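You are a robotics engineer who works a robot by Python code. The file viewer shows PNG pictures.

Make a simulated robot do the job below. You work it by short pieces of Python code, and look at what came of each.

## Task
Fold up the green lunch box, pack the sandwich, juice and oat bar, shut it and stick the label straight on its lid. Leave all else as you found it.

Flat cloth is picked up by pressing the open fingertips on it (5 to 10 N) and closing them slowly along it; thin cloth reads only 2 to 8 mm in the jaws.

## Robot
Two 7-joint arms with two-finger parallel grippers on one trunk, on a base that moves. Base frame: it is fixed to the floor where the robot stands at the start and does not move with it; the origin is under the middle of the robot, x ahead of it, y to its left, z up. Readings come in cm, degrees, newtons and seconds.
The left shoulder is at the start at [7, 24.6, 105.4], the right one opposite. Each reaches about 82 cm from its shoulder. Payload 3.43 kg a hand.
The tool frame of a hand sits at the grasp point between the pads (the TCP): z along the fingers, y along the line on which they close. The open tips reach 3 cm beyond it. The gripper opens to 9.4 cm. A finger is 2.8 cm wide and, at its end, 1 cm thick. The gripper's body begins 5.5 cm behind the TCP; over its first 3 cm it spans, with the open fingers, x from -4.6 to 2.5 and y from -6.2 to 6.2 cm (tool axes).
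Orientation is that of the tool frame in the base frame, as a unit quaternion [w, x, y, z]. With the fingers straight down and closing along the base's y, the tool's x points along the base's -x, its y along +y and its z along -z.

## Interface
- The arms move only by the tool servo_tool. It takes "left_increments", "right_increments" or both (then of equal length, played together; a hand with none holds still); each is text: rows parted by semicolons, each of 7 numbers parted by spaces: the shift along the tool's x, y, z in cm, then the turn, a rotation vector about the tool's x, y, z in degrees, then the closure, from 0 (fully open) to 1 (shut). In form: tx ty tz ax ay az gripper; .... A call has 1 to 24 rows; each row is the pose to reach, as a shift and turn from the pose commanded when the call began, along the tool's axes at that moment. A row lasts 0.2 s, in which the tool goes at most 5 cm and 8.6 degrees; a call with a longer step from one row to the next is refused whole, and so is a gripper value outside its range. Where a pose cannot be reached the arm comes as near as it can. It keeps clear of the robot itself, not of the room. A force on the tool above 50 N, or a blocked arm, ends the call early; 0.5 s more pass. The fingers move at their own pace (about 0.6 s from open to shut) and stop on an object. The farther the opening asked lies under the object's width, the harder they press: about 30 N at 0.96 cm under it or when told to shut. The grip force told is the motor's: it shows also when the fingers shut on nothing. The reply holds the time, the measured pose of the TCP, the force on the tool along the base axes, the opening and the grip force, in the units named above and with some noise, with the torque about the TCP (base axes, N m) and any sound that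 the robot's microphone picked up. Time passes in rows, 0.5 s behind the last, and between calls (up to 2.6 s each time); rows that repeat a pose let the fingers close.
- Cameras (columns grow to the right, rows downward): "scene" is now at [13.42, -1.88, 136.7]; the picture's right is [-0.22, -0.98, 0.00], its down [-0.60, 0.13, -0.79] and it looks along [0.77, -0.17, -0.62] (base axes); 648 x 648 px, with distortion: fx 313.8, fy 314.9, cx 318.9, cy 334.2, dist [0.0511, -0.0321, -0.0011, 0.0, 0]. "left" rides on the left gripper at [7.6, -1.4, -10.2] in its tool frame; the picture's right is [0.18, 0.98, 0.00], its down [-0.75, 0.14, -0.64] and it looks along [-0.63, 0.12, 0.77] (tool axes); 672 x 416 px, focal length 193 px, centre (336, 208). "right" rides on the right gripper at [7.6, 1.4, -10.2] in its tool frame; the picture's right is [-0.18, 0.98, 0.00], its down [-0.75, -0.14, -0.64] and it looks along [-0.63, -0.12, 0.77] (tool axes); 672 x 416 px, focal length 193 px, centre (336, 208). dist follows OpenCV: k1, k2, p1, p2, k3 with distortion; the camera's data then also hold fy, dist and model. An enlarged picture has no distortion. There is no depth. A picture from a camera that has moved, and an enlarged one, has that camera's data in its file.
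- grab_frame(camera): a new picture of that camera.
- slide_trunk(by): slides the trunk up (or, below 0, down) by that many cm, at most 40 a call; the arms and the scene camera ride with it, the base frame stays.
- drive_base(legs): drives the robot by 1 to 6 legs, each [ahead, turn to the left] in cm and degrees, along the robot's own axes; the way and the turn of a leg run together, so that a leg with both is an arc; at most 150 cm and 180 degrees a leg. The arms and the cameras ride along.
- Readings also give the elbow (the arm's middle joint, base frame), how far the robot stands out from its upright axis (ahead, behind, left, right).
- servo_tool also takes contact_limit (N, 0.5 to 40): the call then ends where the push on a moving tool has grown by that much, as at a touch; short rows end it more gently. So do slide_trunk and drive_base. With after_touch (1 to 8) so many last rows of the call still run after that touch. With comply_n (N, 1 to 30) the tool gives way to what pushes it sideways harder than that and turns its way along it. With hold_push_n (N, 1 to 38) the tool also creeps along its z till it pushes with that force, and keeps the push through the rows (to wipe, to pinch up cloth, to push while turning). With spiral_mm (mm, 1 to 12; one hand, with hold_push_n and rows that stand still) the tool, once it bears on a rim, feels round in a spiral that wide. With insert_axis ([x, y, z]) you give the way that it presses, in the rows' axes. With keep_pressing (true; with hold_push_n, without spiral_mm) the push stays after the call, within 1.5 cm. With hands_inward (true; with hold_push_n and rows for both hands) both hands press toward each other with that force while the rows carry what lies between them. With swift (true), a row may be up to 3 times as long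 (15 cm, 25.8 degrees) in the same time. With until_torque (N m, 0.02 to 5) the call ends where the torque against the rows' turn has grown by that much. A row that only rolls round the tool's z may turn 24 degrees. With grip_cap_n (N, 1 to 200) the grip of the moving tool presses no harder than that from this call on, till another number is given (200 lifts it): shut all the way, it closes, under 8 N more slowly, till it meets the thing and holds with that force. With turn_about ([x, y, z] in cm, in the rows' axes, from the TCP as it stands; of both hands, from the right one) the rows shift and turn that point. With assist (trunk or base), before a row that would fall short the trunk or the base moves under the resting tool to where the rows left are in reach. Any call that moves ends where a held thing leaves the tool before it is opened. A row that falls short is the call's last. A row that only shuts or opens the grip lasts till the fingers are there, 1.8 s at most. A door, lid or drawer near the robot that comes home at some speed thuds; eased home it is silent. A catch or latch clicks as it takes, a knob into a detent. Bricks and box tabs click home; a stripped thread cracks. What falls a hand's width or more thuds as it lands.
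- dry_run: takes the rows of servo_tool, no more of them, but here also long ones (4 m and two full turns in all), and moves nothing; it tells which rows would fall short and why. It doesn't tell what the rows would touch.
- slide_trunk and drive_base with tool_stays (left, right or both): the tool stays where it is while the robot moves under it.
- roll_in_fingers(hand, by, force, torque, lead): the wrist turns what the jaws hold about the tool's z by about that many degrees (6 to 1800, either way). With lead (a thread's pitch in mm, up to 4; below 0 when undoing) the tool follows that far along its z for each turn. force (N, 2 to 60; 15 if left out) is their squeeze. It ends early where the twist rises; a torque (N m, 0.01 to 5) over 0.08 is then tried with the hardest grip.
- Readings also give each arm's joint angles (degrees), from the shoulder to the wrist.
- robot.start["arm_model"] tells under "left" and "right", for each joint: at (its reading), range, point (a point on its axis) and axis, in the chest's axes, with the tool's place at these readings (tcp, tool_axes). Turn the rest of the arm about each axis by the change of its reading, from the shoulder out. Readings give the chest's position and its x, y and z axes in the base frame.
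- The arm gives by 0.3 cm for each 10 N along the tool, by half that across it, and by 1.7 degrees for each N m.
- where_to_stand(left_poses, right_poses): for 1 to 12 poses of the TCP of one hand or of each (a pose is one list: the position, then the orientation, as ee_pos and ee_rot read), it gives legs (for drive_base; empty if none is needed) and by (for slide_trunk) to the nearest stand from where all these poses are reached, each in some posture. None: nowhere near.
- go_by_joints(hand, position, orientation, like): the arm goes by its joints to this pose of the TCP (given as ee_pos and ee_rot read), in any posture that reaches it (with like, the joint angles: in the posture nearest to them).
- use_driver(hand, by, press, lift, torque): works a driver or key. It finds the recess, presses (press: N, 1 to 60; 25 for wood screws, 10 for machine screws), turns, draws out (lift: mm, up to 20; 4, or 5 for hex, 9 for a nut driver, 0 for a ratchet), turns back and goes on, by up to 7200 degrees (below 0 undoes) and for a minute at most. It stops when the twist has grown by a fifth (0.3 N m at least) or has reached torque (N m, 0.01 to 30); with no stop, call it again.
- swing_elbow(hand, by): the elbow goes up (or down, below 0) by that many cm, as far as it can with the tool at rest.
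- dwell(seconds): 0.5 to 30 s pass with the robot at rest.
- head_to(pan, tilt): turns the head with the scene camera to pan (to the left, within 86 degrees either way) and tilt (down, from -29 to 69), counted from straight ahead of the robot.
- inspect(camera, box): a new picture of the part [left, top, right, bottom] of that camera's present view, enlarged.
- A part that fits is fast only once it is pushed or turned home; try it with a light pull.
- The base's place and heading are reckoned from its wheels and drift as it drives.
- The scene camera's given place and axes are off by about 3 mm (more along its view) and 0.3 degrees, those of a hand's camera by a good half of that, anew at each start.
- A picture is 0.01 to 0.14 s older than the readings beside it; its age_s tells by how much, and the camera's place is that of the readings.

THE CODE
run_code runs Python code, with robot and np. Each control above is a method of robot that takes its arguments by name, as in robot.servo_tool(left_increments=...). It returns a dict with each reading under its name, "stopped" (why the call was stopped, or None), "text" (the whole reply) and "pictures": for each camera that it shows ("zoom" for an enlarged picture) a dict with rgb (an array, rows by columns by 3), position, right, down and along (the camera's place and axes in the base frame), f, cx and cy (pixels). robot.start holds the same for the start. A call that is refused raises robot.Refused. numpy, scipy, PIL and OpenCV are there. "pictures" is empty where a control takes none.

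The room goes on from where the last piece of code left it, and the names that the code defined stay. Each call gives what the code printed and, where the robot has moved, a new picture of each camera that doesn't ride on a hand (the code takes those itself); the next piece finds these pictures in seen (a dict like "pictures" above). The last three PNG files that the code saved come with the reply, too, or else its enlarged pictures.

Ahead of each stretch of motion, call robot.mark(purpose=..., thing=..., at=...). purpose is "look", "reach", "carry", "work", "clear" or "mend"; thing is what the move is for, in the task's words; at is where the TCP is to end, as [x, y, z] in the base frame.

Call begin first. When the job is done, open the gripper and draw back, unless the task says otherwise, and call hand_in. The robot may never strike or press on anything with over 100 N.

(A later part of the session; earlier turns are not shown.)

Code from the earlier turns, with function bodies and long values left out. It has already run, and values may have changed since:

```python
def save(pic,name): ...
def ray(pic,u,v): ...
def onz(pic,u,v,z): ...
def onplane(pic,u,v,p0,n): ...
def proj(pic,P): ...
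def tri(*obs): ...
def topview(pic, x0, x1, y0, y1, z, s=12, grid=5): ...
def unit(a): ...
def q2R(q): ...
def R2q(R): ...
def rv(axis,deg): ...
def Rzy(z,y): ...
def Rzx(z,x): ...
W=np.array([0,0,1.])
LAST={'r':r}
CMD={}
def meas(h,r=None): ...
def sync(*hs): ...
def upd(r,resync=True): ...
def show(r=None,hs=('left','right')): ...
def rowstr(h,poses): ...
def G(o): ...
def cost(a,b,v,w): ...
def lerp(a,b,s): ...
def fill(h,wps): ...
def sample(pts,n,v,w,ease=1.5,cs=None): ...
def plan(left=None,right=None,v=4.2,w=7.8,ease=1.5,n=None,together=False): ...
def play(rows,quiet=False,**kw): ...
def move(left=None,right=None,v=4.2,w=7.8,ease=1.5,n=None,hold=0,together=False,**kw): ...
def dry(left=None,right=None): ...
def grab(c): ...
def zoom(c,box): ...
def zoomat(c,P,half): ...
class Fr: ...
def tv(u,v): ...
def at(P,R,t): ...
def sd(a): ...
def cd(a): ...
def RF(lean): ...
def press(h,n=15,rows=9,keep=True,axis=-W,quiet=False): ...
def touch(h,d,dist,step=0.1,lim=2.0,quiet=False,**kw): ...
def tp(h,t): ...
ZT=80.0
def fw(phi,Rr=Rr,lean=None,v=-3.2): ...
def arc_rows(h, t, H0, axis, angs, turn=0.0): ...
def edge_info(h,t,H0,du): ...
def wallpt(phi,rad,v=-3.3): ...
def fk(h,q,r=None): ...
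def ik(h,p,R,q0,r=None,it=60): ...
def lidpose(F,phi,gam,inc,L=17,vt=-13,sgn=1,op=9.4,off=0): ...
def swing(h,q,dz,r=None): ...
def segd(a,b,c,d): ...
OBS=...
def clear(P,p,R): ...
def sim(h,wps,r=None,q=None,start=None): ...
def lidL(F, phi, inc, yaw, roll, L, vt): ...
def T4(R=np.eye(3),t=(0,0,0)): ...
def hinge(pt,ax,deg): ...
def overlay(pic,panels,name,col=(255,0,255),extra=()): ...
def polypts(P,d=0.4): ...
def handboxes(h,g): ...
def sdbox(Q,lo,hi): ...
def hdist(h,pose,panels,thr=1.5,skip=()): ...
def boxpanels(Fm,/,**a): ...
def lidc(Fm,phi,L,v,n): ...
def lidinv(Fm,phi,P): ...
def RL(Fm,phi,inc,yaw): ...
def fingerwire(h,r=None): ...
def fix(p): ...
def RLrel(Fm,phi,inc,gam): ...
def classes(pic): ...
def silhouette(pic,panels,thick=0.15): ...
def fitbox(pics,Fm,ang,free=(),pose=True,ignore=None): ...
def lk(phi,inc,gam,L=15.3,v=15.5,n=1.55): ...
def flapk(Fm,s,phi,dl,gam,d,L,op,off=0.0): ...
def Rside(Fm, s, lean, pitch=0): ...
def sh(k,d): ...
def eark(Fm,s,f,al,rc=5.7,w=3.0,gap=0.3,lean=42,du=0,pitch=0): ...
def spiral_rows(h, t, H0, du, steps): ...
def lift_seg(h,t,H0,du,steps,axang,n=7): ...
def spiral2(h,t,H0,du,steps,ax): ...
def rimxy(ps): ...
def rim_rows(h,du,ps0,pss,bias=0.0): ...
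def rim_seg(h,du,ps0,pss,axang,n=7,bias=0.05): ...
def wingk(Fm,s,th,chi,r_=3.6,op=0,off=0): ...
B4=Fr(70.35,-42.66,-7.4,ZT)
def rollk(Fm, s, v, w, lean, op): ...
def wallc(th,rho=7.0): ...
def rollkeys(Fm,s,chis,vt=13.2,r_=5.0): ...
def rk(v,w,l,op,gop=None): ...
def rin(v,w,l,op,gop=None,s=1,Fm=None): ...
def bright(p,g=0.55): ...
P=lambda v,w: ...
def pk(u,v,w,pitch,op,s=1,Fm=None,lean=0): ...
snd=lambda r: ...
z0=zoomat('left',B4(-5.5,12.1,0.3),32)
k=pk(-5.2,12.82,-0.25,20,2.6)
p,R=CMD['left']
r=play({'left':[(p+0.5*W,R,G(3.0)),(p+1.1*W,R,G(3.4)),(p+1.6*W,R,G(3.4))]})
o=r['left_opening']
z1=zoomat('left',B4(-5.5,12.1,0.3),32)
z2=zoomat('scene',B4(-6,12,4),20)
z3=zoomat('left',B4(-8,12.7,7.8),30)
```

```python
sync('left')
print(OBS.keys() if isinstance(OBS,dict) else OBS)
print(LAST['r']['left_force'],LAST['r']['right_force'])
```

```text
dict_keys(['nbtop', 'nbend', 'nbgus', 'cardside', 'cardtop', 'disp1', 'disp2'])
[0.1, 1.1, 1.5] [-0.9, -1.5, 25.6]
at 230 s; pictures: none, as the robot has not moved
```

```python
print(OBS)
def tipk(Fm,s,v,w,lean,op=0,u=0,y=None,pitch=0):
    # (v,w): tool point [0,y,3]; y counted toward the outer finger
    R_=Rside(Fm,s,lean,pitch); y=op/2 if y is None else y
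    return (at(Fm(u,s*v,w),R_,[0,s*y,3]),R_,G(op))
for c in [(69,-32,0),(69,-32,10),(68,-30,8),(70,-29,0),(70,-27,0)]:
    Fm=Fr(c[0],c[1],c[2],ZT); print('---',c)
    p,R=CMD['right']
    up=(p+13*W,R,1)
    sim('right',[up,eark(Fm,-1,1,-5),eark(Fm,-1,1,128),eark(Fm,-1,-1,-5),tipk(Fm,-1,26.5,1.6,60),tipk(Fm,-1,13.3,6.5,50)])
z1=zoomat('scene',np.array([58,-4,85.]),60); save(z1,'a.png')
```

```text
{'nbtop': (array([ 26. , -79.5, 106.4]), array([ 68.7, -81.9, 106.4])), 'nbend': (array([ 68.7, -81.9, 106.4]), array([ 69., -96.,  80.])), 'nbgus': (array([ 60.2, -84.2, 100.4]), array([ 60. , -78.2,  80.4])), 'cardside': (array([81. , -5.3, 80. ]), array([ 96. ,  -5.3, 106.7])), 'cardtop': (array([ 96. ,  -5.3, 106.7]), array([ 95.5,  37.5, 106.7])), 'disp1': (array([63.3, -9.7, 87. ]), array([52.8, -7.8, 87. ])), 'disp2': (array([63.3, -9.7, 87. ]), array([65.6,  2.4, 87. ]))}
--- (69, -32, 0)
right p [ 68.36 -50.37  96.49] err 0.00 q [143  24  26 118 -29 -45 -29] elb [ 50.02 -71.58 137.  ] wr [ 68.08 -53.51 115.23] (np.float64(21.0), 'upper', 'nbtop')
right p [ 79.75 -52.13  85.23] err 0.00 q [106  33  32  81  12 -47  -4] elb [ 56.71 -75.52 121.31] wr [ 79.76 -64.84  99.35] (np.float64(12.1), 'fore', 'nbtop')
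right p [ 71.93 -44.48  85.23] err 0.00 q [111  31  32 102   8 -26  -6] elb [ 56.7  -74.53 123.73] wr [ 71.94 -57.19  99.35] (np.float64(13.0), 'fore', 'nbtop')
right p [ 58.25 -52.13  85.23] err 0.00 q [127  51  11 130  -4 -15 -18] elb [ 48.83 -83.18 125.85] wr [ 58.26 -64.85  99.35] (np.float64(9.4), 'fore', 'nbtop')
right p [ 69.  -61.1  83.1] err 0.01 q [100  61  33  93  17 -58 -24] elb [ 47.69 -85.77 117.2 ] wr [ 69.01 -77.55  92.6 ] (np.float64(0.8), 'fore', 'nbtop')
right p [ 69.   -47.6   88.43] err 0.00 q [115  45  31 110   9 -30 -12] elb [ 52.68 -80.41 123.61] wr [ 69.01 -62.15 100.64] (np.float64(1.3), 'fore', 'nbtop')
--- (69, -32, 10)
right p [ 68.36 -50.37  96.49] err 0.00 q [143  24  26 118 -29 -45 -29] elb [ 50.02 -71.58 137.  ] wr [ 68.08 -53.51 115.23] (np.float64(21.0), 'upper', 'nbtop')
right p [ 83.08 -49.96  85.23] err 0.00 q [ 98  24  36  62  17 -64  -2] elb [ 59.05 -71.03 118.46] wr [ 85.3  -62.48  99.35] (np.float64(14.7), 'fore', 'nbtop')
right p [ 74.05 -43.78  85.23] err 0.00 q [108  26  34  90  11 -41  -7] elb [ 58.04 -72.17 122.65] wr [ 76.27 -56.29  99.35] (np.float64(15.2), 'fore', 'nbtop')
right p [ 61.91 -53.69  85.23] err 0.00 q [124  47  15 118   0 -32 -17] elb [ 50.44 -81.84 125.73] wr [ 64.13 -66.21  99.35] (np.float64(9.4), 'fore', 'nbtop')
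right p [ 74.05 -60.66  83.1 ] err 0.01 q [ 93  47  38  73  25 -76 -19] elb [ 53.05 -81.16 115.83] wr [ 76.91 -76.85  92.6 ] (np.float64(2.1), 'fore', 'nbtop')
right p [ 71.71 -47.36  88.43] err 0.00 q [111  38  33  98  14 -46 -12] elb [ 55.05 -77.55 123.16] wr [ 74.24 -61.69 100.64] (np.float64(3.8), 'fore', 'nbtop')
--- (68, -30, 8)
right p [ 68.36 -50.37  96.49] err 0.00 q [143  24  26 118 -29 -45 -29] elb [ 50.02 -71.58 137.  ] wr [ 68.08 -53.51 115.23] (np.float64(21.0), 'upper', 'nbtop')
right p [ 81.45 -48.44  85.23] err 0.00 q [101  25  36  70  15 -57  -3] elb [ 58.71 -71.68 119.67] wr [ 83.22 -61.03  99.35] (np.float64(15.1), 'fore', 'nbtop')
right p [ 72.64 -41.95  85.23] err 0.00 q [108  25  34  95  10 -35  -6] elb [ 58.09 -71.81 123.06] wr [ 74.42 -54.53  99.35] (np.float64(15.6), 'fore', 'nbtop')
right p [ 60.16 -51.43  85.23] err 0.00 q [123  46  16 123  -1 -24 -17] elb [ 50.85 -81.39 125.86] wr [ 61.94 -64.02  99.35] (np.float64(10.5), 'fore', 'nbtop')
right p [ 72.05 -58.81  83.1 ] err 0.01 q [ 96  51  37  82  21 -67 -20] elb [ 51.88 -82.39 116.46] wr [ 74.35 -75.11  92.6 ] (np.float64(2.1), 'fore', 'nbtop')
right p [ 70.17 -45.45  88.43] err 0.00 q [111  38  34 103  12 -39 -11] elb [ 54.95 -77.63 123.31] wr [ 72.2  -59.86 100.64] (np.float64(3.9), 'fore', 'nbtop')
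--- (70, -29, 0)
right p [ 68.36 -50.37  96.49] err 0.00 q [143  24  26 118 -29 -45 -29] elb [ 50.02 -71.58 137.  ] wr [ 68.08 -53.51 115.23] (np.float64(21.0), 'upper', 'nbtop')
right p [ 80.75 -49.13  85.23] err 0.00 q [104  29  34  78  13 -46  -2] elb [ 57.79 -73.54 120.87] wr [ 80.76 -61.84  99.35] (np.float64(14.1), 'fore', 'nbtop')
right p [ 72.93 -41.48  85.23] err 0.00 q [109  26  34  98   9 -26  -4] elb [ 57.87 -72.2  123.34] wr [ 72.94 -54.19  99.35] (np.float64(14.9), 'fore', 'nbtop')
right p [ 59.25 -49.13  85.23] err 0.00 q [122  46  18 128  -2 -11 -16] elb [ 51.14 -81.28 125.49] wr [ 59.26 -61.85  99.35] (np.float64(11.3), 'fore', 'nbtop')
right p [ 70.  -58.1  83.1] err 0.01 q [ 97  59  38  93  16 -54 -22] elb [ 48.94 -84.9  116.61] wr [ 70.01 -74.55  92.6 ] (np.float64(0.8), 'fore', 'nbtop')
right p [ 70.   -44.6   88.43] err 0.00 q [111  41  35 108   9 -28 -10] elb [ 54.33 -78.57 123.1 ] wr [ 70.01 -59.15 100.64] (np.float64(2.8), 'fore', 'nbtop')
--- (70, -27, 0)
right p [ 68.36 -50.37  96.49] err 0.00 q [143  24  26 118 -29 -45 -29] elb [ 50.02 -71.58 137.  ] wr [ 68.08 -53.51 115.23] (np.float64(21.0), 'upper', 'nbtop')
right p [ 80.75 -47.13  85.23] err 0.00 q [104  27  35  78  12 -45  -1] elb [ 58.25 -72.49 120.81] wr [ 80.76 -59.84  99.35] (np.float64(15.2), 'fore', 'nbtop')
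right p [ 72.93 -39.48  85.23] err 0.00 q [108  23  35  97   9 -24  -3] elb [ 58.42 -70.82 123.21] wr [ 72.94 -52.19  99.35] (np.float64(16.1), 'fore', 'nbtop')
right p [ 59.25 -47.13  85.23] err 0.00 q [119  43  21 128  -1  -9 -15] elb [ 52.4  -80.05 125.27] wr [ 59.26 -59.85  99.35] (np.float64(12.5), 'fore', 'nbtop')
right p [ 70.  -56.1  83.1] err 0.01 q [ 95  58  41  95  14 -51 -22] elb [ 49.4  -84.54 116.25] wr [ 70.01 -72.55  92.6 ] (np.float64(1.8), 'fore', 'nbtop')
right p [ 70.   -42.6   88.43] err 0.00 q [110  38  37 107   8 -26  -9] elb [ 55.16 -77.51 122.83] wr [ 70.01 -57.15 100.64] (np.float64(3.7), 'fore', 'nbtop')
at 230 s; pictures: a.png
```

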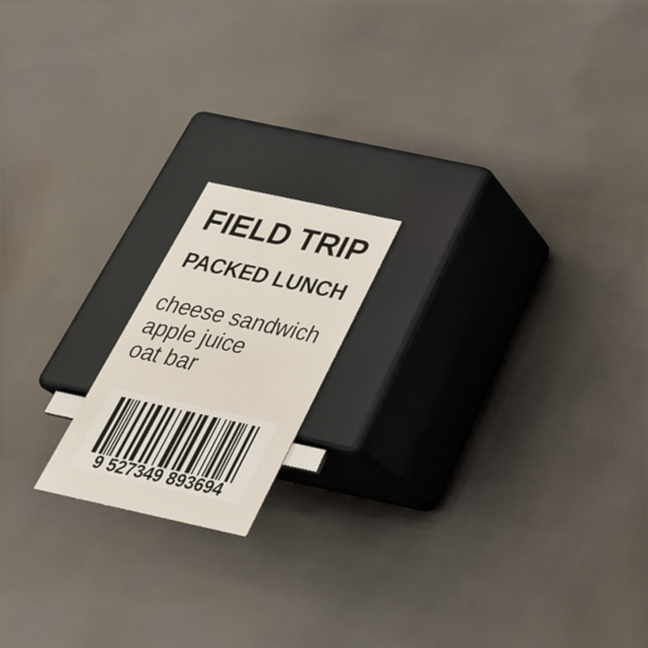

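```python
B4b=Fr(70.35,-42.66,-7.4,ZT)
kL=pk(0,12.8,3.2,0,3.4); kL2=pk(0,12.8,3.2,0,0)
p,R=meas('right'); CMD['right']=(p,R)
robot.mark(purpose='reach',thing='lunch box (hold it by its left wall)',at=[float(x) for x in kL[0]])
r=move(left=[kL],right=[(p+10*W,R,G(2))])
print(snd(r))
sync('right','left')
r=play({'left':[pk(0,12.8,3.2,0,1.6),kL2,kL2]})
print(snd(r), B4.inv(tp('left',[0,0,3])), B4.inv(tp('right',[0,0,3])))
pz=fix(zoomat('scene',B4(3,0,10),170)); save(pz,'a.png')
Fq,aq=fitbox(pz,B4,dict(F=91,B=87,fL=-17,eFL=90,eBL=90,wL=90,iL=180),free=('B','F','lid','fR'))
```

```text
!! off right 1.16 1.6
t 232.4 stopped: None ["left joints allow a turn about the tool's z of: [260.0, -100.0]", "right joints allow a turn about the tool's z of: [210.0, -170.0]"]
  left p [ 72.12 -30.2   86.07] F [ 0.1 -0.2  0.2] M [ 0.   -0.03  0.03] open 3.42 gf 0.0 elb [ 56.66 -13.76 130.01] q [122  -1  30  95 -29 -45  55]
  right p [ 68.42 -50.33  92.31] F [ 1.   0.1 -0.3] M [ 0.    0.   -0.03] open 1.97 gf 0.1 elb [ 52.43 -70.93 134.7 ] q [137  23  25 116 -32 -40 -31]
[]
t 233.5 stopped: None ["left joints allow a turn about the tool's z of: [260.0, -100.0]"]
  left p [ 71.97 -29.97  86.37] F [0.2 0.  0.8] M [-0.07  0.04  0.01] open 1.32 gf 29.9 elb [ 56.5  -13.07 130.12] q [122   0  30  96 -32 -45  57]
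[] [-0.02 12.79  3.37] [-1.04 -7.32  9.34]
fit [ 69.7 -42.4] -7.63 {'F': 97.0, 'B': 85.8, 'fL': -17.0, 'eFL': 90.0, 'eBL': 90.0, 'wL': 90.0, 'iL': 180.0, 'lid': -1.4, 'fR': 1.1} 4307 7476
at 234 s; pictures: scene, a.png
```

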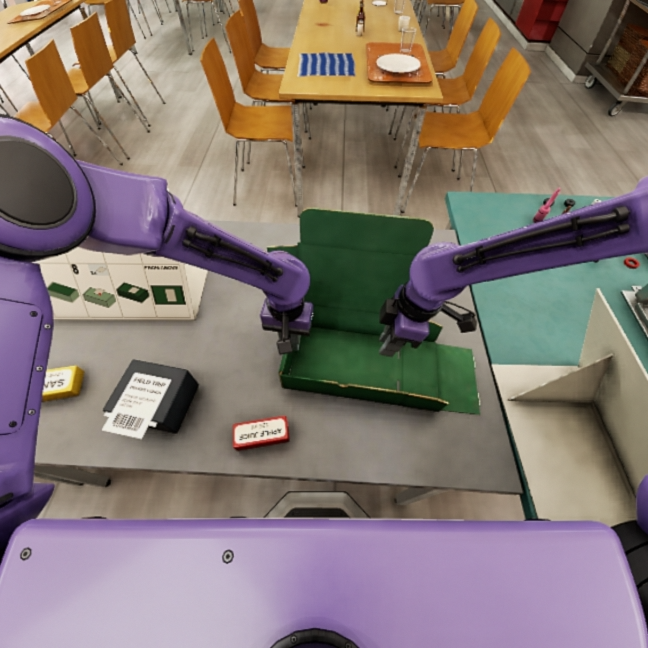

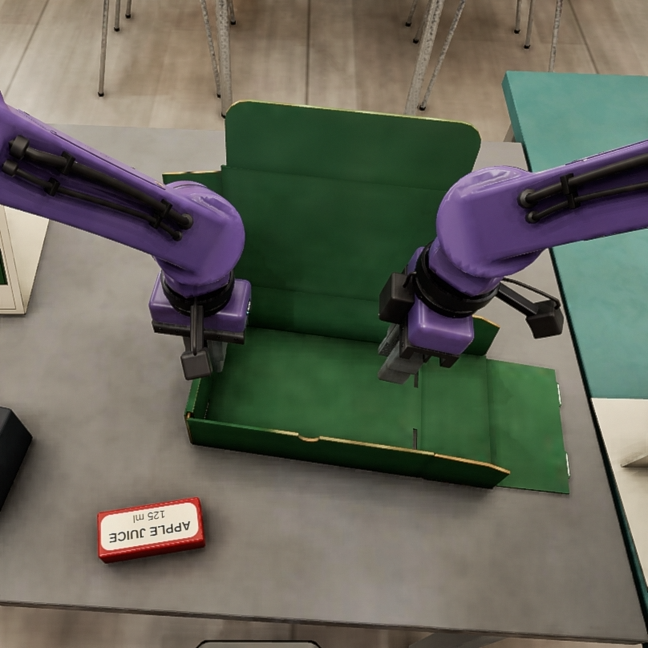

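```python
B4n=Fr(69.75,-42.42,-7.6,ZT); B5=Fr(70,-33,2,ZT)
def FR(F_): return np.stack([F_.u,F_.v,W],1)
def carry(pose,Fa,Fb):
    M=FR(Fb)@FR(Fa).T; return (Fb.o+M@(pose[0]-Fa.o),M@pose[1],pose[2])
sync('left')
kL5=carry((*CMD['left'],1.0),B4n,B5)
kR0=tipk(B5,-1,21,8.5,42,0,u=2.5,y=0)
pn5=boxpanels(B5,F=94,B=86,fL=-17,eFL=90,eBL=90,wL=90,iL=180)
rows=plan(left=[kL5],right=[kR0],together=True)
N=len(rows['left']); print(N)
for i in range(N):
    # box pose rides with the left hand
    t=np.linalg.norm(rows['left'][i][0]-CMD['left'][0])/np.linalg.norm(kL5[0]-CMD['left'][0])
    Fi=Fr(*(B4n.o[:2]+(B5.o[:2]-B4n.o[:2])*t),B4n.ang+(B5.ang-B4n.ang)*t,ZT)
    print(i,round(t,2),hdist('right',rows['right'][i],boxpanels(Fi,F=94,B=86,fL=-17,eFL=90,eBL=90,wL=90,iL=180)))
sim('right',[kR0]); sim('left',[kL5])
```

```text
13
0 0.03 []
1 0.11 []
2 0.2 [(1.49, 'body', 'fR')]
3 0.29 [(0.84, 'body', 'fR')]
4 0.37 [(0.45, 'body', 'fR'), (0.81, 'wrist', 'fR'), (1.19, 'lump', 'fR')]
5 0.46 [(0.6, 'wrist', 'fR'), (0.64, 'lump', 'fR'), (0.73, 'body', 'fR')]
6 0.54 [(0.63, 'lump', 'fR')]
7 0.63 []
8 0.71 []
9 0.8 []
10 0.89 []
11 0.97 []
12 1.0 []
right p [ 73.3  -55.91  90.73] err 0.02 q [125  44  21 102   7 -46  -4] elb [ 51.53 -80.48 127.04] wr [ 73.75 -68.61 104.85] (np.float64(10.9), 'fore', 'nbtop')
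left p [ 70.11 -20.35  86.37] err 0.00 q [129  10  21 108 -36 -37  57] elb [ 54.89  -7.95 132.63] wr [ 70.07 -20.36 105.37] (np.float64(13.5), 'hand', 'disp1')
at 234 s; pictures: none, as the robot has not moved
```

```python
kR0=tipk(B5,-1,22.5,7.0,42,0,u=-0.5,y=0)
rows=plan(left=[kL5],right=[kR0],together=True)
N=len(rows['left']); bad=[]
for i in range(N):
    t=np.linalg.norm(rows['left'][i][0]-CMD['left'][0])/np.linalg.norm(kL5[0]-CMD['left'][0])
    Fi=Fr(*(B4n.o[:2]+(B5.o[:2]-B4n.o[:2])*t),B4n.ang+(B5.ang-B4n.ang)*t,ZT)
    bad+=hdist('right',rows['right'][i],boxpanels(Fi,F=94,B=86,fL=-17,eFL=90,eBL=90,wL=90,iL=180))
print(bad)
if not bad or min(bad)[0]>1.0:
    robot.mark(purpose='carry',thing='lunch box',at=[float(x) for x in kL5[0]])
    r=play(rows); print(snd(r))
    pz=fix(zoomat('scene',B5(3,0,10),170))
    Fq,aq=fitbox(pz,B5,dict(F=93,B=87,fL=-17,eFL=90,eBL=90,wL=90,iL=180),free=('B','F','lid','fR'))
    overlay(pz,boxpanels(Fq,**aq),'a.png')
    pr=grab('right'); overlay(pr,boxpanels(Fq,**aq),'b.png')
    pl=grab('left'); overlay(pl,boxpanels(Fq,**aq),'c.png')
```

```text
[]
t 236.6 stopped: None ["left joints allow a turn about the tool's z of: [260.0, -150.0]", "right joints allow a turn about the tool's z of: [220.0, -200.0]"]
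  left p [ 70.14 -20.26  86.36] F [-0.3  0.2  0.8] M [-0.1   0.18 -0.06] open 1.32 gf 30.1 elb [ 54.78  -8.28 132.94] q [129   9  20 108 -34 -36  56]
  right p [ 70.46 -57.64  89.24] F [-0.4  0.2  0.6] M [-0.01  0.   -0.02] open 0.02 gf 23.2 elb [ 49.73 -82.01 126.43] q [127  48  18 106   4 -44  -6]
[]
fit [ 69.78 -32.83] 1.79 {'F': 99.2, 'B': 84.2, 'fL': -17.0, 'eFL': 90.0, 'eBL': 90.0, 'wL': 90.0, 'iL': 180.0, 'lid': 0.7, 'fR': -1.7} 5461 8374
at 237 s; pictures: scene, a.png, b.png, c.png
```

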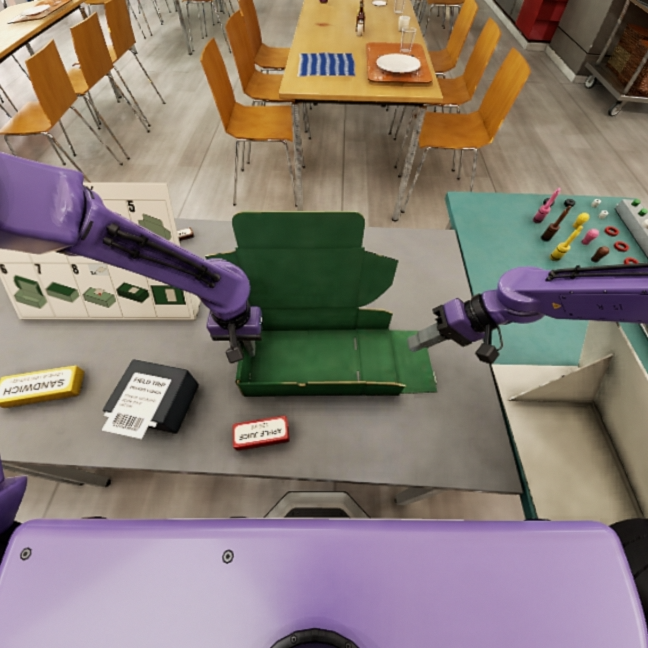

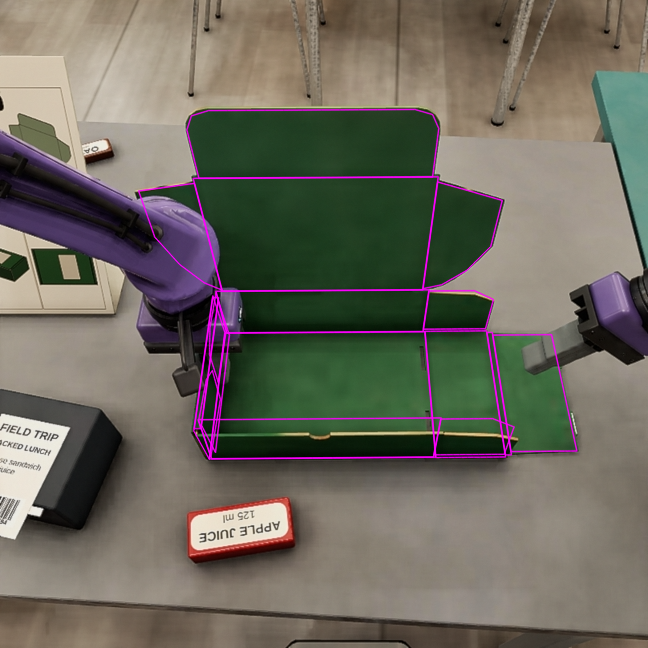

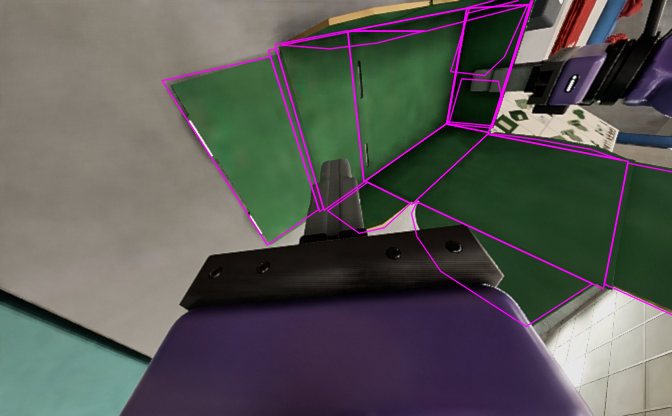

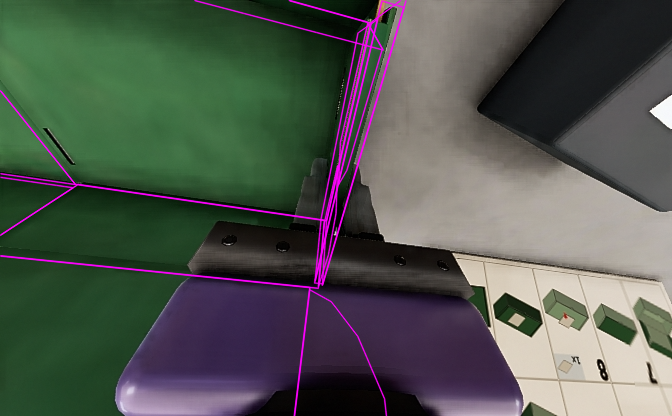

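```python
B5=Fr(69.8,-32.83,1.8,ZT); A5=dict(F=89,B=85,fL=-17,eFL=90,eBL=90,wL=90,iL=180)
sync('right')
app=[tipk(B5,-1,23.6,4.4,42,0,u=5,y=0),tipk(B5,-1,23.2,3.3,42,0,u=10.9,y=0)]
arcB=[eark(B5,-1,1,a,du=0.3) for a in (-8,10,28,46,64,82,98,114,129)]
def chk(h,wps,pn,thr=1.0,start=None):
    pts=fill(h,wps)
    if start is not None: pts[0]=start
    for j,(a,b) in enumerate(zip(pts,pts[1:])):
        n=int(np.ceil(cost(a,b,1.0,3))); out={}
        for i in range(n):
            for d,m,q in hdist(h,lerp(a,b,(i+1)/n),pn,thr): out[(m,q)]=min(d,out.get((m,q),9))
        print(j,out)
chk('right',app+arcB[:1],boxpanels(B5,**A5))
for a,k in zip((-8,10,28,46,64,82,98,114,129),arcB): print(a,hdist('right',k,boxpanels(B5,**dict(A5,eBR=max(a,0))),1.0))
back=[eark(B5,-1,1,105,du=0.3),eark(B5,-1,1,75,du=0.3,rc=6.3),tipk(B5,-1,21,3.6,42,0,u=-2,y=0),tipk(B5,-1,23.2,3.3,42,0,u=-6.5,y=0),tipk(B5,-1,23,3.3,42,0,u=-10.6,y=0)]
arcF=[eark(B5,-1,-1,a) for a in (-8,10,28,46,64,82,98,114,129)]
chk('right',back[1:]+arcF[:1],boxpanels(B5,**dict(A5,eBR=85)),start=back[1])
for a,k in zip((-8,10,28,46,64,82,98,114,129),arcF): print(a,hdist('right',k,boxpanels(B5,**dict(A5,eBR=85,eFR=max(a,0))),1.0))
q=sim('right',app+arcB[::4]+back+arcF[::4])
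```

```text
0 {}
1 {}
2 {('f+', 'eBR'): 0.83, ('f-', 'eBR'): 0.96, ('k+', 'eBR'): 0.74, ('k-', 'eBR'): 0.86, ('body', 'fR'): 0.98}
-8 [(0.77, 'k+', 'eBR'), (0.86, 'k-', 'eBR'), (0.94, 'f+', 'eBR'), (0.98, 'body', 'fR')]
10 [(0.27, 'k+', 'eBR'), (0.31, 'f+', 'eBR'), (0.49, 'f-', 'eBR'), (0.67, 'k-', 'eBR')]
28 [(0.29, 'f+', 'eBR'), (0.72, 'f-', 'eBR'), (0.88, 'k+', 'eBR')]
46 [(0.34, 'f+', 'eBR'), (0.89, 'f-', 'eBR')]
64 [(0.37, 'f+', 'eBR')]
82 [(0.3, 'f+', 'eBR')]
98 [(0.29, 'f+', 'eBR')]
114 [(0.3, 'f+', 'eBR'), (0.95, 'f-', 'eBR')]
129 [(0.3, 'f+', 'eBR'), (0.85, 'f-', 'eBR')]
0 {}
1 {}
2 {}
3 {}
4 {('f+', 'eFR'): 0.79, ('f-', 'eFR'): 0.88, ('k+', 'eFR'): 0.88, ('k-', 'eFR'): 0.97}
-8 [(0.95, 'k+', 'eFR'), (0.97, 'k-', 'eFR')]
10 [(0.26, 'f+', 'eFR'), (0.39, 'f-', 'eFR'), (0.43, 'k+', 'eFR'), (0.73, 'k-', 'eFR')]
28 [(0.31, 'f+', 'eFR'), (0.61, 'f-', 'eFR')]
46 [(0.34, 'f+', 'eFR'), (0.81, 'f-', 'eFR')]
64 [(0.31, 'f+', 'eFR'), (0.98, 'f-', 'eFR')]
82 [(0.32, 'f+', 'eFR')]
98 [(0.33, 'f+', 'eFR')]
114 [(0.34, 'f+', 'eFR')]
129 [(0.36, 'f+', 'eFR'), (0.93, 'f-', 'eFR')]
right p [ 75.6  -58.27  86.63] err 0.00 q [115  44  25  92   8 -49  -7] elb [ 53.12 -80.34 123.47] wr [ 76.01 -70.97 100.75] (np.float64(7.9), 'fore', 'nbtop')
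right p [ 81.49 -57.68  85.53] err 0.00 q [104  36  32  74  14 -58  -5] elb [ 56.36 -76.9  120.47] wr [ 81.89 -70.39  99.65] (np.float64(8.2), 'fore', 'nbtop')
right p [ 81.79 -52.47  85.23] err 0.00 q [103  31  33  74  14 -53  -4] elb [ 57.75 -74.44 120.42] wr [ 82.2  -65.17  99.35] (np.float64(10.8), 'fore', 'nbend')
right p [ 74.75 -51.21  85.23] err 0.00 q [111  37  29  95   9 -39  -8] elb [ 55.59 -77.25 123.15] wr [ 75.16 -63.92  99.35] (np.float64(12.0), 'fore', 'nbtop')
right p [ 73.45 -45.11  85.23] err 0.00 q [110  30  32  98   9 -31  -6] elb [ 57.24 -74.27 123.44] wr [ 73.86 -57.81  99.35] (np.float64(13.2), 'fore', 'nbtop')
right p [ 73.19 -47.2   85.23] err 0.00 q [111  33  30  99   9 -32  -7] elb [ 56.47 -75.64 123.56] wr [ 73.6  -59.9   99.35] (np.float64(14.3), 'fore', 'nbtop')
right p [ 73.42 -50.3   85.23] err 0.00 q [112  37  28  98   8 -36  -8] elb [ 55.45 -77.31 123.53] wr [ 73.83 -63.    99.35] (np.float64(12.4), 'fore', 'nbtop')
right p [ 68.52 -55.89  85.83] err 0.00 q [122  48  19 109   3 -36 -12] elb [ 51.   -81.93 125.01] wr [ 68.93 -68.6   99.95] (np.float64(8.4), 'fore', 'nbtop')
right p [ 64.09 -58.23  85.53] err 0.00 q [129  54  10 117  -1 -34 -14] elb [ 47.81 -84.33 125.52] wr [ 64.5  -70.94  99.65] (np.float64(6.1), 'fore', 'nbtop')
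right p [ 59.99 -58.16  85.53] err 0.00 q [135  57   2 124  -5 -29 -16] elb [ 45.77 -85.38 126.15] wr [ 60.4  -70.87  99.65] (np.float64(5.8), 'fore', 'nbtop')
right p [ 59.37 -53.17  85.23] err 0.00 q [127  52  11 127  -5 -19 -16] elb [ 48.82 -83.49 125.75] wr [ 59.78 -65.88  99.35] (np.float64(7.3), 'fore', 'nbtop')
right p [ 66.31 -51.48  85.23] err 0.00 q [119  45  22 114   1 -27 -11] elb [ 52.32 -80.72 124.77] wr [ 66.72 -64.18  99.35] (np.float64(9.4), 'fore', 'nbtop')
right p [ 67.23 -45.3   85.23] err 0.00 q [114  36  29 112   3 -21  -8] elb [ 55.54 -76.74 124.45] wr [ 67.64 -58.01  99.35] (np.float64(11.9), 'fore', 'nbtop')
at 237 s; pictures: none, as the robot has not moved
```

```python
app=[tipk(B5,-1,23.0,5.0,40,0,u=5,y=0),tipk(B5,-1,23.0,3.5,42,0,u=10.9,y=0)]
chk('right',app+arcB[:1],boxpanels(B5,**A5))
robot.mark(purpose='reach',thing='back right ear of the lunch box',at=[float(x) for x in arcB[0][0]])
r=move(right=app+arcB[:1],v=3.5); print(snd(r))
pr=grab('right'); overlay(pr,boxpanels(B5,**A5),'b.png')
z=fix(zoomat('scene',B5(6,-17,5),70)); save(z,'a.png')
```

```text
0 {}
1 {}
2 {('f+', 'eBR'): 0.81, ('f-', 'eBR'): 0.95, ('k+', 'eBR'): 0.74, ('k-', 'eBR'): 0.86, ('body', 'fR'): 0.98}
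t 238.5 stopped: None ["right joints allow a turn about the tool's z of: [200.0, -200.0]"]
  right p [ 81.83 -52.35  85.26] F [-0.1  1.  -0.4] M [ 0.03 -0.02 -0.03] open 0.02 gf 23.9 elb [ 57.86 -74.21 120.58] q [104  31  33  74  15 -53  -4]
[]
at 239 s; pictures: scene, b.png, a.png
```

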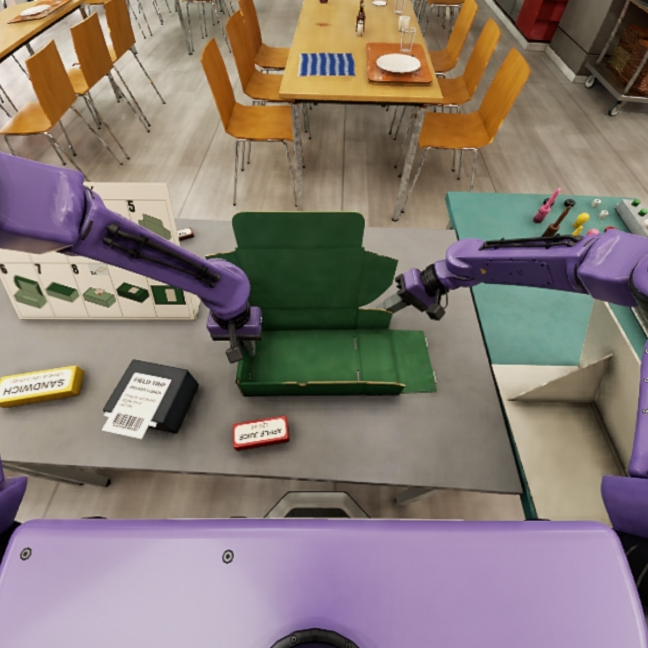

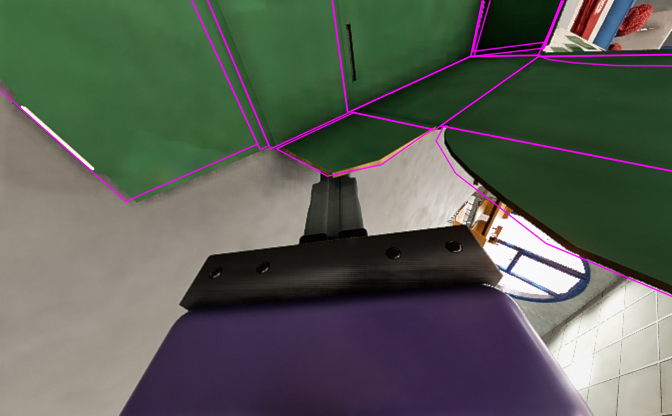

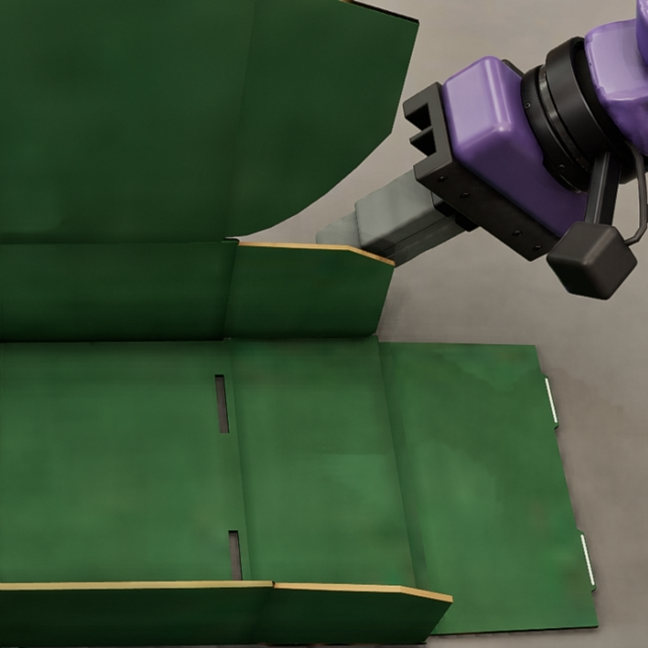

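```python
arcB=[eark(B5,-1,1,a,du=0.3) for a in (10,28,46,64,82,98,114,130)]
robot.mark(purpose='work',thing='back right ear of the lunch box',at=[float(x) for x in arcB[-1][0]])
r=move(right=arcB,v=1.6,hold=1); print(snd(r))
z=fix(zoomat('scene',B5(3,-13,5),70)); save(z,'a.png')
ln=20
back=[eark(B5,-1,1,105,du=0.3,lean=40),eark(B5,-1,1,72,du=0.3,rc=6.0,lean=38),tipk(B5,-1,20,4.0,30,0,u=-1.5,y=0),tipk(B5,-1,22.7,4.2,22,0,u=-6.3,y=0),tipk(B5,-1,22.5,4.0,ln,0,u=-10.9,y=0)]
arcF=[eark(B5,-1,-1,a,lean=ln,w=3.8) for a in (-8,10,28,46,64,82,98,114,130)]
chk('right',back[2:]+arcF[:1],boxpanels(B5,**dict(A5,eBR=85)),start=back[1])
for a,k in zip((-8,10,28,46,64,82,98,114,130),arcF): print(a,hdist('right',k,boxpanels(B5,**dict(A5,eBR=85,eFR=max(a,0))),1.0))
q=sim('right',back+arcF[::4])
```

```text
t 241.3 stopped: None ["right joints allow a turn about the tool's z of: [210.0, -220.0]"]
  right p [ 73.6  -44.84  85.29] F [ 0.8 -1.4 -0.4] M [-0.03  0.02 -0.03] open 0.02 gf 23.6 elb [ 57.4 -73.9 123.4] q [110  30  32  98  10 -31  -7]
[]
0 {}
1 {}
2 {}
3 {('f+', 'eFR'): 0.97, ('k+', 'eFR'): 0.94, ('k-', 'eFR'): 0.97}
-8 [(0.96, 'k+', 'eFR'), (0.97, 'k-', 'eFR')]
10 [(0.19, 'k+', 'eFR'), (0.25, 'f+', 'eFR'), (0.4, 'f-', 'eFR'), (0.53, 'k-', 'eFR')]
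28 [(0.24, 'f+', 'eFR'), (0.45, 'k+', 'eFR'), (0.69, 'f-', 'eFR')]
46 [(0.27, 'f+', 'eFR'), (0.74, 'k+', 'eFR'), (0.94, 'f-', 'eFR')]
64 [(0.33, 'f+', 'eFR'), (0.97, 'k+', 'eFR')]
82 [(0.33, 'f+', 'eFR')]
98 [(0.33, 'f+', 'eFR'), (0.94, 'k+', 'eFR')]
114 [(0.33, 'f+', 'eFR'), (0.91, 'k+', 'eFR')]
130 [(0.36, 'f+', 'eFR'), (0.81, 'k+', 'eFR')]
right p [ 73.18 -47.14  85.3 ] err 0.00 q [113  31  29  99   9 -31  -6] elb [ 56.71 -74.75 124.46] wr [ 73.58 -59.34  99.85] (np.float64(15.4), 'fore', 'nbtop')
right p [ 73.91 -50.42  85.36] err 0.00 q [115  33  26  98   8 -35  -6] elb [ 56.02 -75.65 125.05] wr [ 74.28 -62.11 100.34] (np.float64(14.2), 'fore', 'nbtop')
right p [ 68.98 -54.37  86.6 ] err 0.00 q [129  32  14 112   3 -28  -4] elb [ 53.46 -75.97 130.08] wr [ 69.28 -63.86 103.05] (np.float64(14.5), 'fore', 'nbtop')
right p [ 64.25 -56.84  86.98] err 0.00 q [138  27   5 124  -1 -21  -3] elb [ 51.85 -73.96 134.05] wr [ 64.48 -63.95 104.6 ] (np.float64(15.4), 'fore', 'nbtop')
right p [ 59.64 -56.69  86.82] err 0.00 q [141  25   3 133  -4 -13  -4] elb [ 51.03 -73.12 135.51] wr [ 59.86 -63.18 104.67] (np.float64(16.4), 'fore', 'nbtop')
right p [ 59.31 -52.19  86.62] err 0.00 q [138  18  10 133  -1  -8   0] elb [ 52.76 -69.73 135.45] wr [ 59.52 -58.68 104.47] (np.float64(18.7), 'fore', 'nbtop')
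right p [ 66.21 -50.66  86.62] err 0.00 q [133  15  14 119   3 -19   4] elb [ 54.57 -68.05 133.93] wr [ 66.42 -57.15 104.47] (np.float64(21.0), 'upper', 'nbtop')
right p [ 67.26 -44.35  86.62] err 0.00 q [130   6  20 114   7 -19  10] elb [ 55.78 -63.14 133.44] wr [ 67.47 -50.84 104.47] (np.float64(21.0), 'upper', 'nbtop')
at 241 s; pictures: scene, a.png
```

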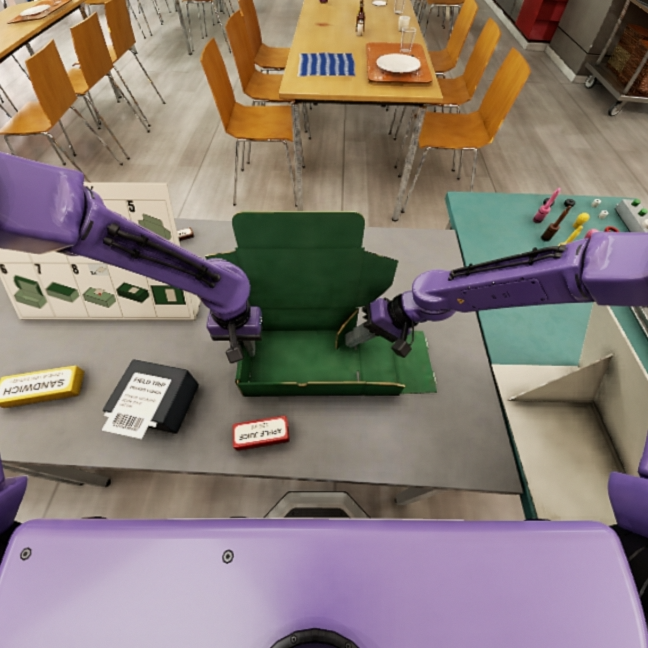

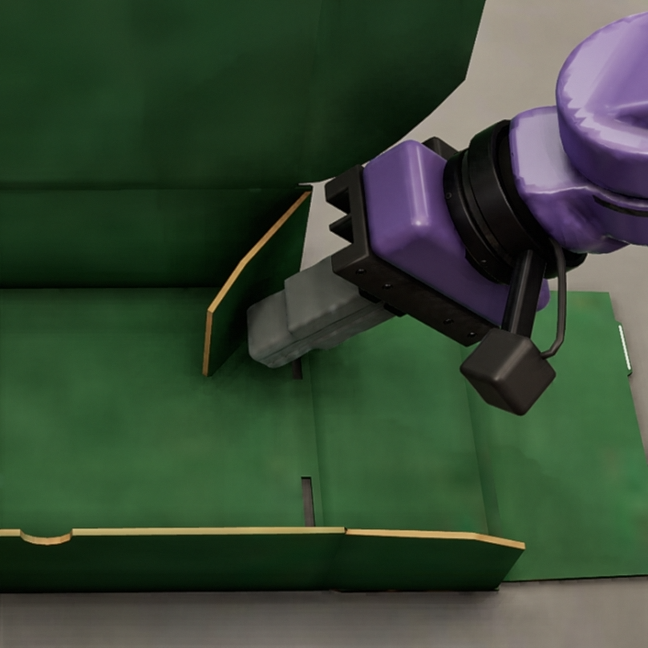

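```python
a=B5.inv(onz(z,208,374,ZT+1.0)); b=B5.inv(onz(z,308,191,ZT+7.85)); c=B5.inv(onz(z,243,263,ZT+8.1))
print(a,b,c, np.degrees(np.arctan2(-(a[0]-8.55),-(a[1]+12.6))), np.degrees(np.arctan2(-(c[0]-b[0]),-(c[1]-b[1]))))
overlay(z,boxpanels(B5,**dict(A5,eBR=122)),'a.png')
```

```text
[ 2.49 -7.67  1.  ] [  8.88 -12.49   7.85] [ 4.5  -9.06  8.1 ] 129.12350570133873 128.06074393319594
at 241 s; pictures: a.png
```

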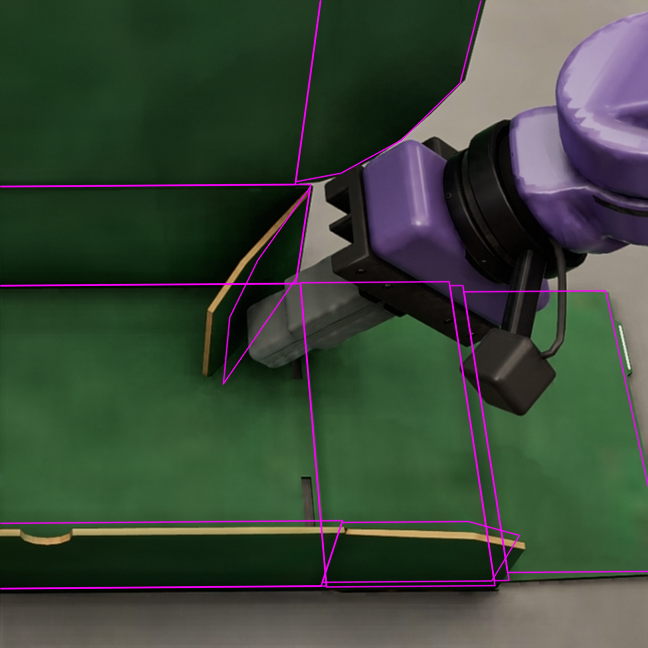

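```python
arcF=[eark(B5,-1,-1,a,lean=ln,w=3.8,du=-0.25) for a in (-8,10,28,46,64,82,98,114,131)]
back[-1]=tipk(B5,-1,22.5,4.0,ln,0,u=-11.2,y=0)
robot.mark(purpose='reach',thing='front right ear of the lunch box',at=[float(x) for x in arcF[0][0]])
r=move(right=back+arcF[:1],v=3.2); print(snd(r))
z=fix(zoomat('scene',B5(-1,-15,5),70)); save(z,'a.png')
pr=grab('right'); overlay(pr,boxpanels(B5,**dict(A5,eBR=86)),'b.png')
```

```text
t 244.0 stopped: None ["right joints allow a turn about the tool's z of: [230.0, -250.0]", 'heard: click, click']
  right p [ 58.99 -52.1   86.56] F [ 0.1 -0.5  0.3] M [-0.05  0.01  0.  ] open 0.02 gf 22.8 elb [ 52.67 -69.79 135.22] q [138  19  10 134  -1  -8  -1]
['heard: click, click']
at 244 s; pictures: scene, a.png, b.png
```

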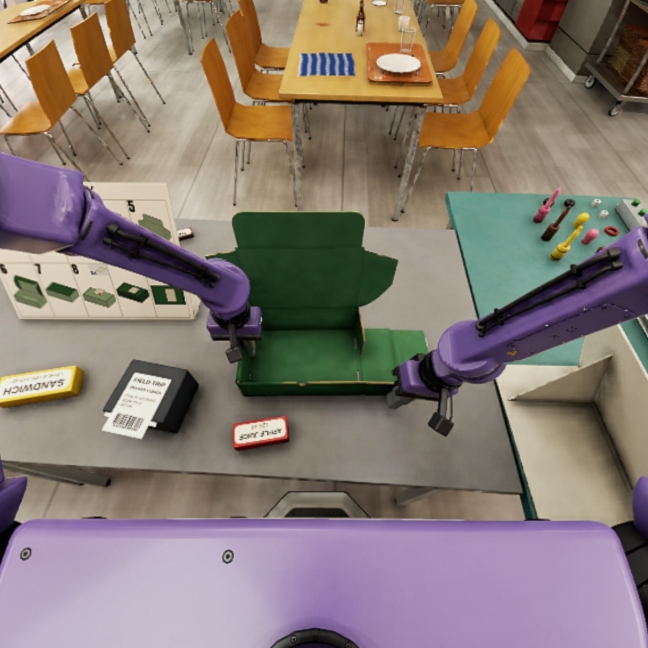

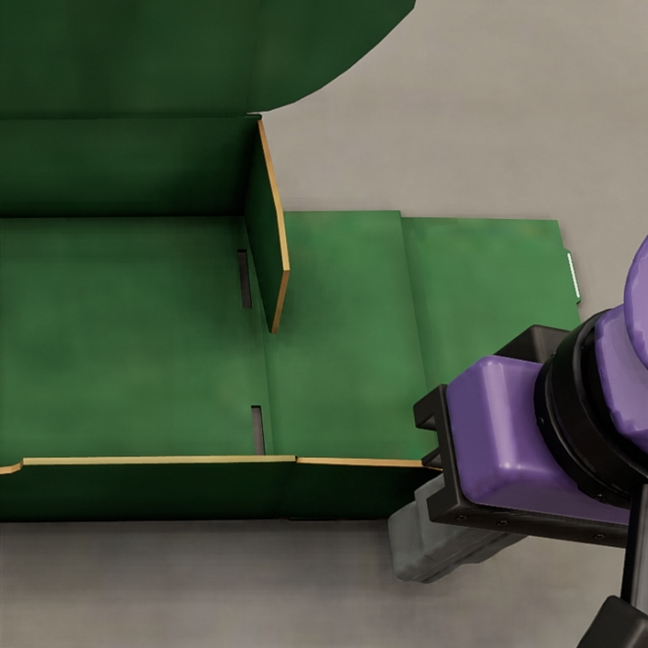

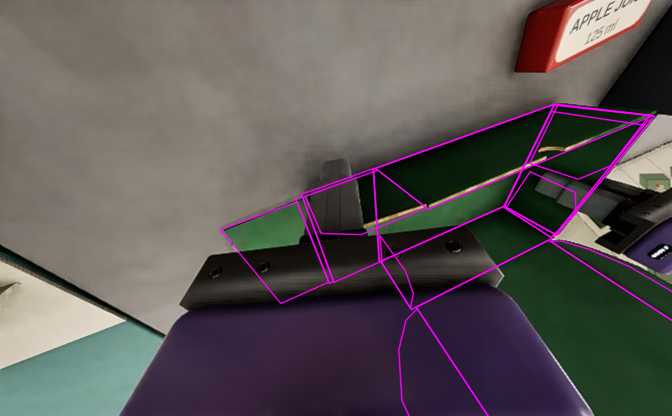

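```python
robot.mark(purpose='work',thing='front right ear of the lunch box',at=[float(x) for x in arcF[-1][0]])
r=move(right=arcF[1:],v=1.6,hold=1); print(snd(r))
z=fix(zoomat('scene',B5(-1,-13,5),70)); save(z,'a.png')
pr=grab('right'); overlay(pr,boxpanels(B5,**dict(A5,eBR=86,eFR=130)),'b.png')
z1=zoomat('left',B5(-5.5,12.1,2),60); save(bright(z1,0.45),'c.png')
```

```text
t 246.8 stopped: None ["right joints allow a turn about the tool's z of: [170.0, -250.0]"]
  right p [ 67.06 -44.07  86.6 ] F [ 0.3 -1.5  0.1] M [-0.05  0.03  0.  ] open 0.02 gf 23.7 elb [ 55.69 -62.99 133.47] q [131   6  20 114   8 -18  10]
[]
at 247 s; pictures: scene, a.png, b.png, c.png
```

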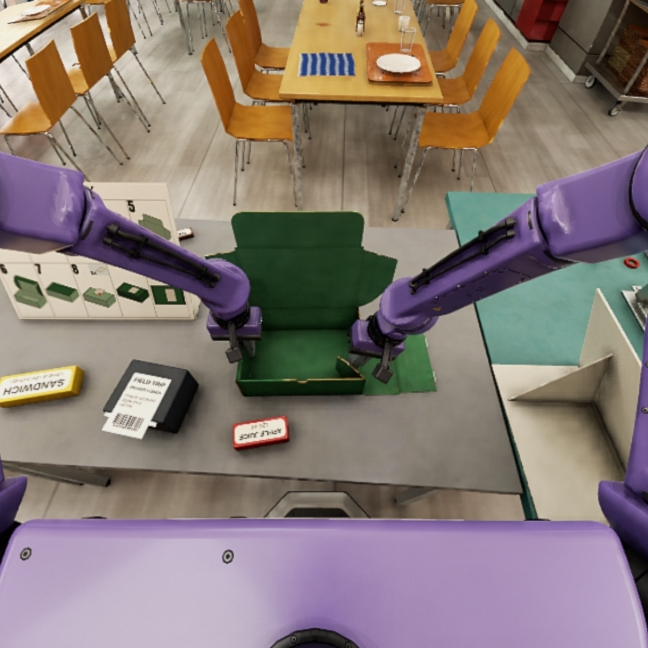

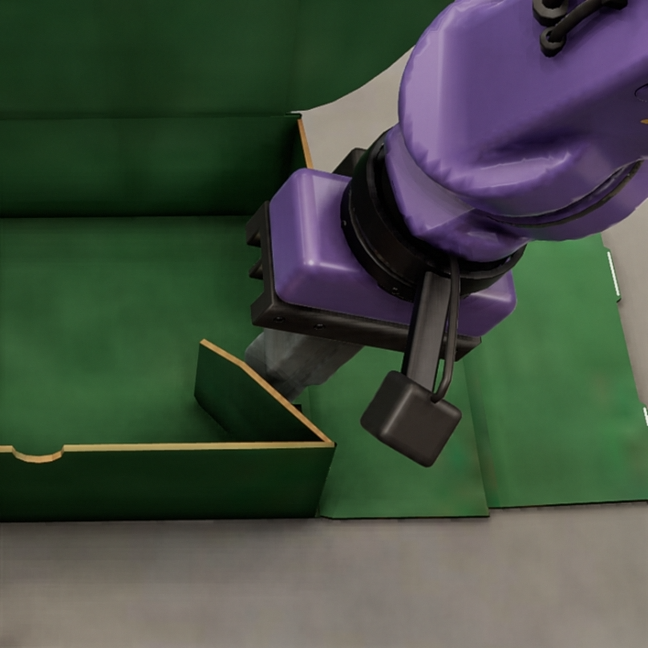

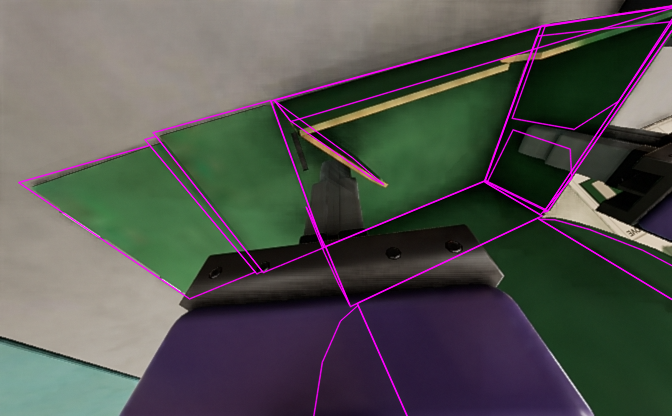

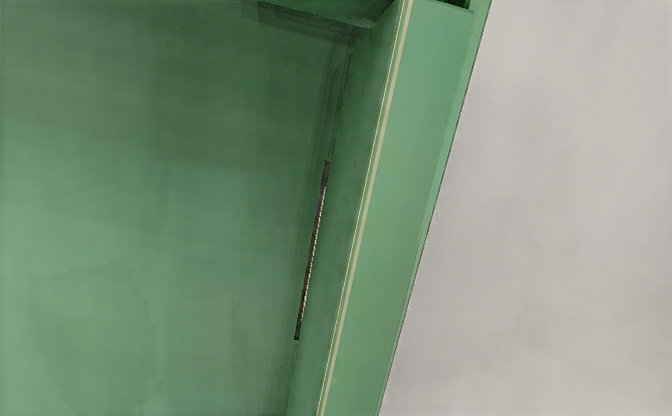

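```python
sync('left'); L0=(CMD['left'][0].copy(),CMD['left'][1].copy(),1.0)
PIV=B5(0,13.15,0)
def tiltL(ph):
    M=rv(B5.u,-ph); return (PIV+M@(L0[0]-PIV)+0.15*min(1,ph/8)*W,M@L0[1],1.0)
def tiltP(pn,ph):
    M=rv(B5.u,-ph); return {k:(P-PIV)@M.T+PIV for k,P in pn.items()}
def e2(a): return np.array([cd(a),sd(a)])      # (outward, up)
def root(ph): return np.array([-13.15,0])+26.0*e2(ph)+0.15*e2(ph+90)
def fing(dw,lean,op,u=1.0,yy=None,pitch=0):
    # dw=(outward,up) of the inner finger's end-face centre
    R_=Rside(B5,-1,lean,pitch); yy=op/2+0.5 if yy is None else yy
    return (at(B5(u,-dw[0],dw[1]),R_,[0,yy,3]),R_,G(op))
def wingpt(ph,th,be,rf,lean):
    chi=ph+th+be
    P=root(ph)+7.95*e2(ph+th)+0.7*e2(ph+th+be*0.55)+rf*e2(chi)
    return P-(0.5*abs(cd(chi+90-(180-lean)))+0.2)*e2(chi+90)
A6=dict(F=90,B=86,fL=-17,eFL=90,eBL=90,wL=90,iL=180,eBR=86,eFR=87)
PH=27
print('end',root(PH)+16.2*e2(PH-5))
ex=[eark(B5,-1,-1,104,lean=20,w=3.9,du=-0.1),eark(B5,-1,-1,72,lean=20,w=4.3,du=-0.1),fing((23,7),20,0,u=-1.5),fing((31,11),22,0,u=1)]
ent=[fing((28,12.6),36,0),fing((22.0,13.0),53,0)]
q=sim('right',ex+ent)
sim('left',[tiltL(PH)])
chk('right',ex[2:],boxpanels(B5,**A6),start=ex[1])
chk('right',ent,tiltP(boxpanels(B5,**dict(A6,wR=-4,iR=-2)),PH),thr=2,start=ex[-1])
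dispP={'disp':np.array([[63.3,-9.7,87],[52.8,-7.8,87],[55,4.3,87],[65.6,2.4,87.]])}
print(hdist('left',tiltL(PH),dispP,5))
print({k:np.round(v.max(0),1) for k,v in tiltP(boxpanels(B5,**A6),PH).items() if k in('fL','tuck')})
```

```text
end [24.97 18.01]
right p [ 67.54 -46.66  86.72] err 0.00 q [131   9  18 115   6 -20   8] elb [ 55.52 -64.86 133.57] wr [ 67.75 -53.15 104.57] (np.float64(21.1), 'upper', 'nbtop')
right p [ 66.65 -49.87  87.12] err 0.00 q [133  14  14 118   5 -20   5] elb [ 54.55 -67.37 134.21] wr [ 66.86 -56.36 104.97] (np.float64(21.1), 'upper', 'nbtop')
right p [ 69.07 -57.36  89.65] err 0.00 q [139  23   7 115   3 -31   2] elb [ 51.98 -72.18 135.05] wr [ 69.28 -63.85 107.5 ] (np.float64(17.5), 'fore', 'nbtop')
right p [ 71.82 -65.37  93.59] err 0.00 q [145  32   0 107   5 -47   0] elb [ 48.81 -76.7  135.07] wr [ 72.05 -72.48 111.21] (np.float64(11.1), 'fore', 'nbend')
right p [ 71.75 -62.95  94.73] err 0.00 q [143  43   5 105  10 -53  -4] elb [ 47.62 -80.72 132.11] wr [ 72.11 -74.11 110.11] (np.float64(9.1), 'fore', 'nbend')
right p [ 71.58 -57.48  94.41] err 0.00 q [131  52  17 104  18 -55 -10] elb [ 48.31 -83.32 127.05] wr [ 72.06 -72.65 105.84] (np.float64(7.9), 'fore', 'nbtop')
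left p [ 70.06 -17.28  86.08] err 0.00 q [120  44  28 108 -33 -36  29] elb [ 50.52   7.33 125.44] wr [ 69.74  -8.59 102.98] (np.float64(8.8), 'cam', 'disp1')
0 {}
1 {}
0 {}
1 {('k+', 'iR'): 1.12}
[(2.93, 'f+', 'table'), (3.41, 'f-', 'table'), (3.88, 'body', 'disp')]
{'tuck': array([ 80.3,  -7.6, 118.4]), 'fL': array([ 80.9,  -5.1, 101.7])}
at 247 s; pictures: none, as the robot has not moved
```

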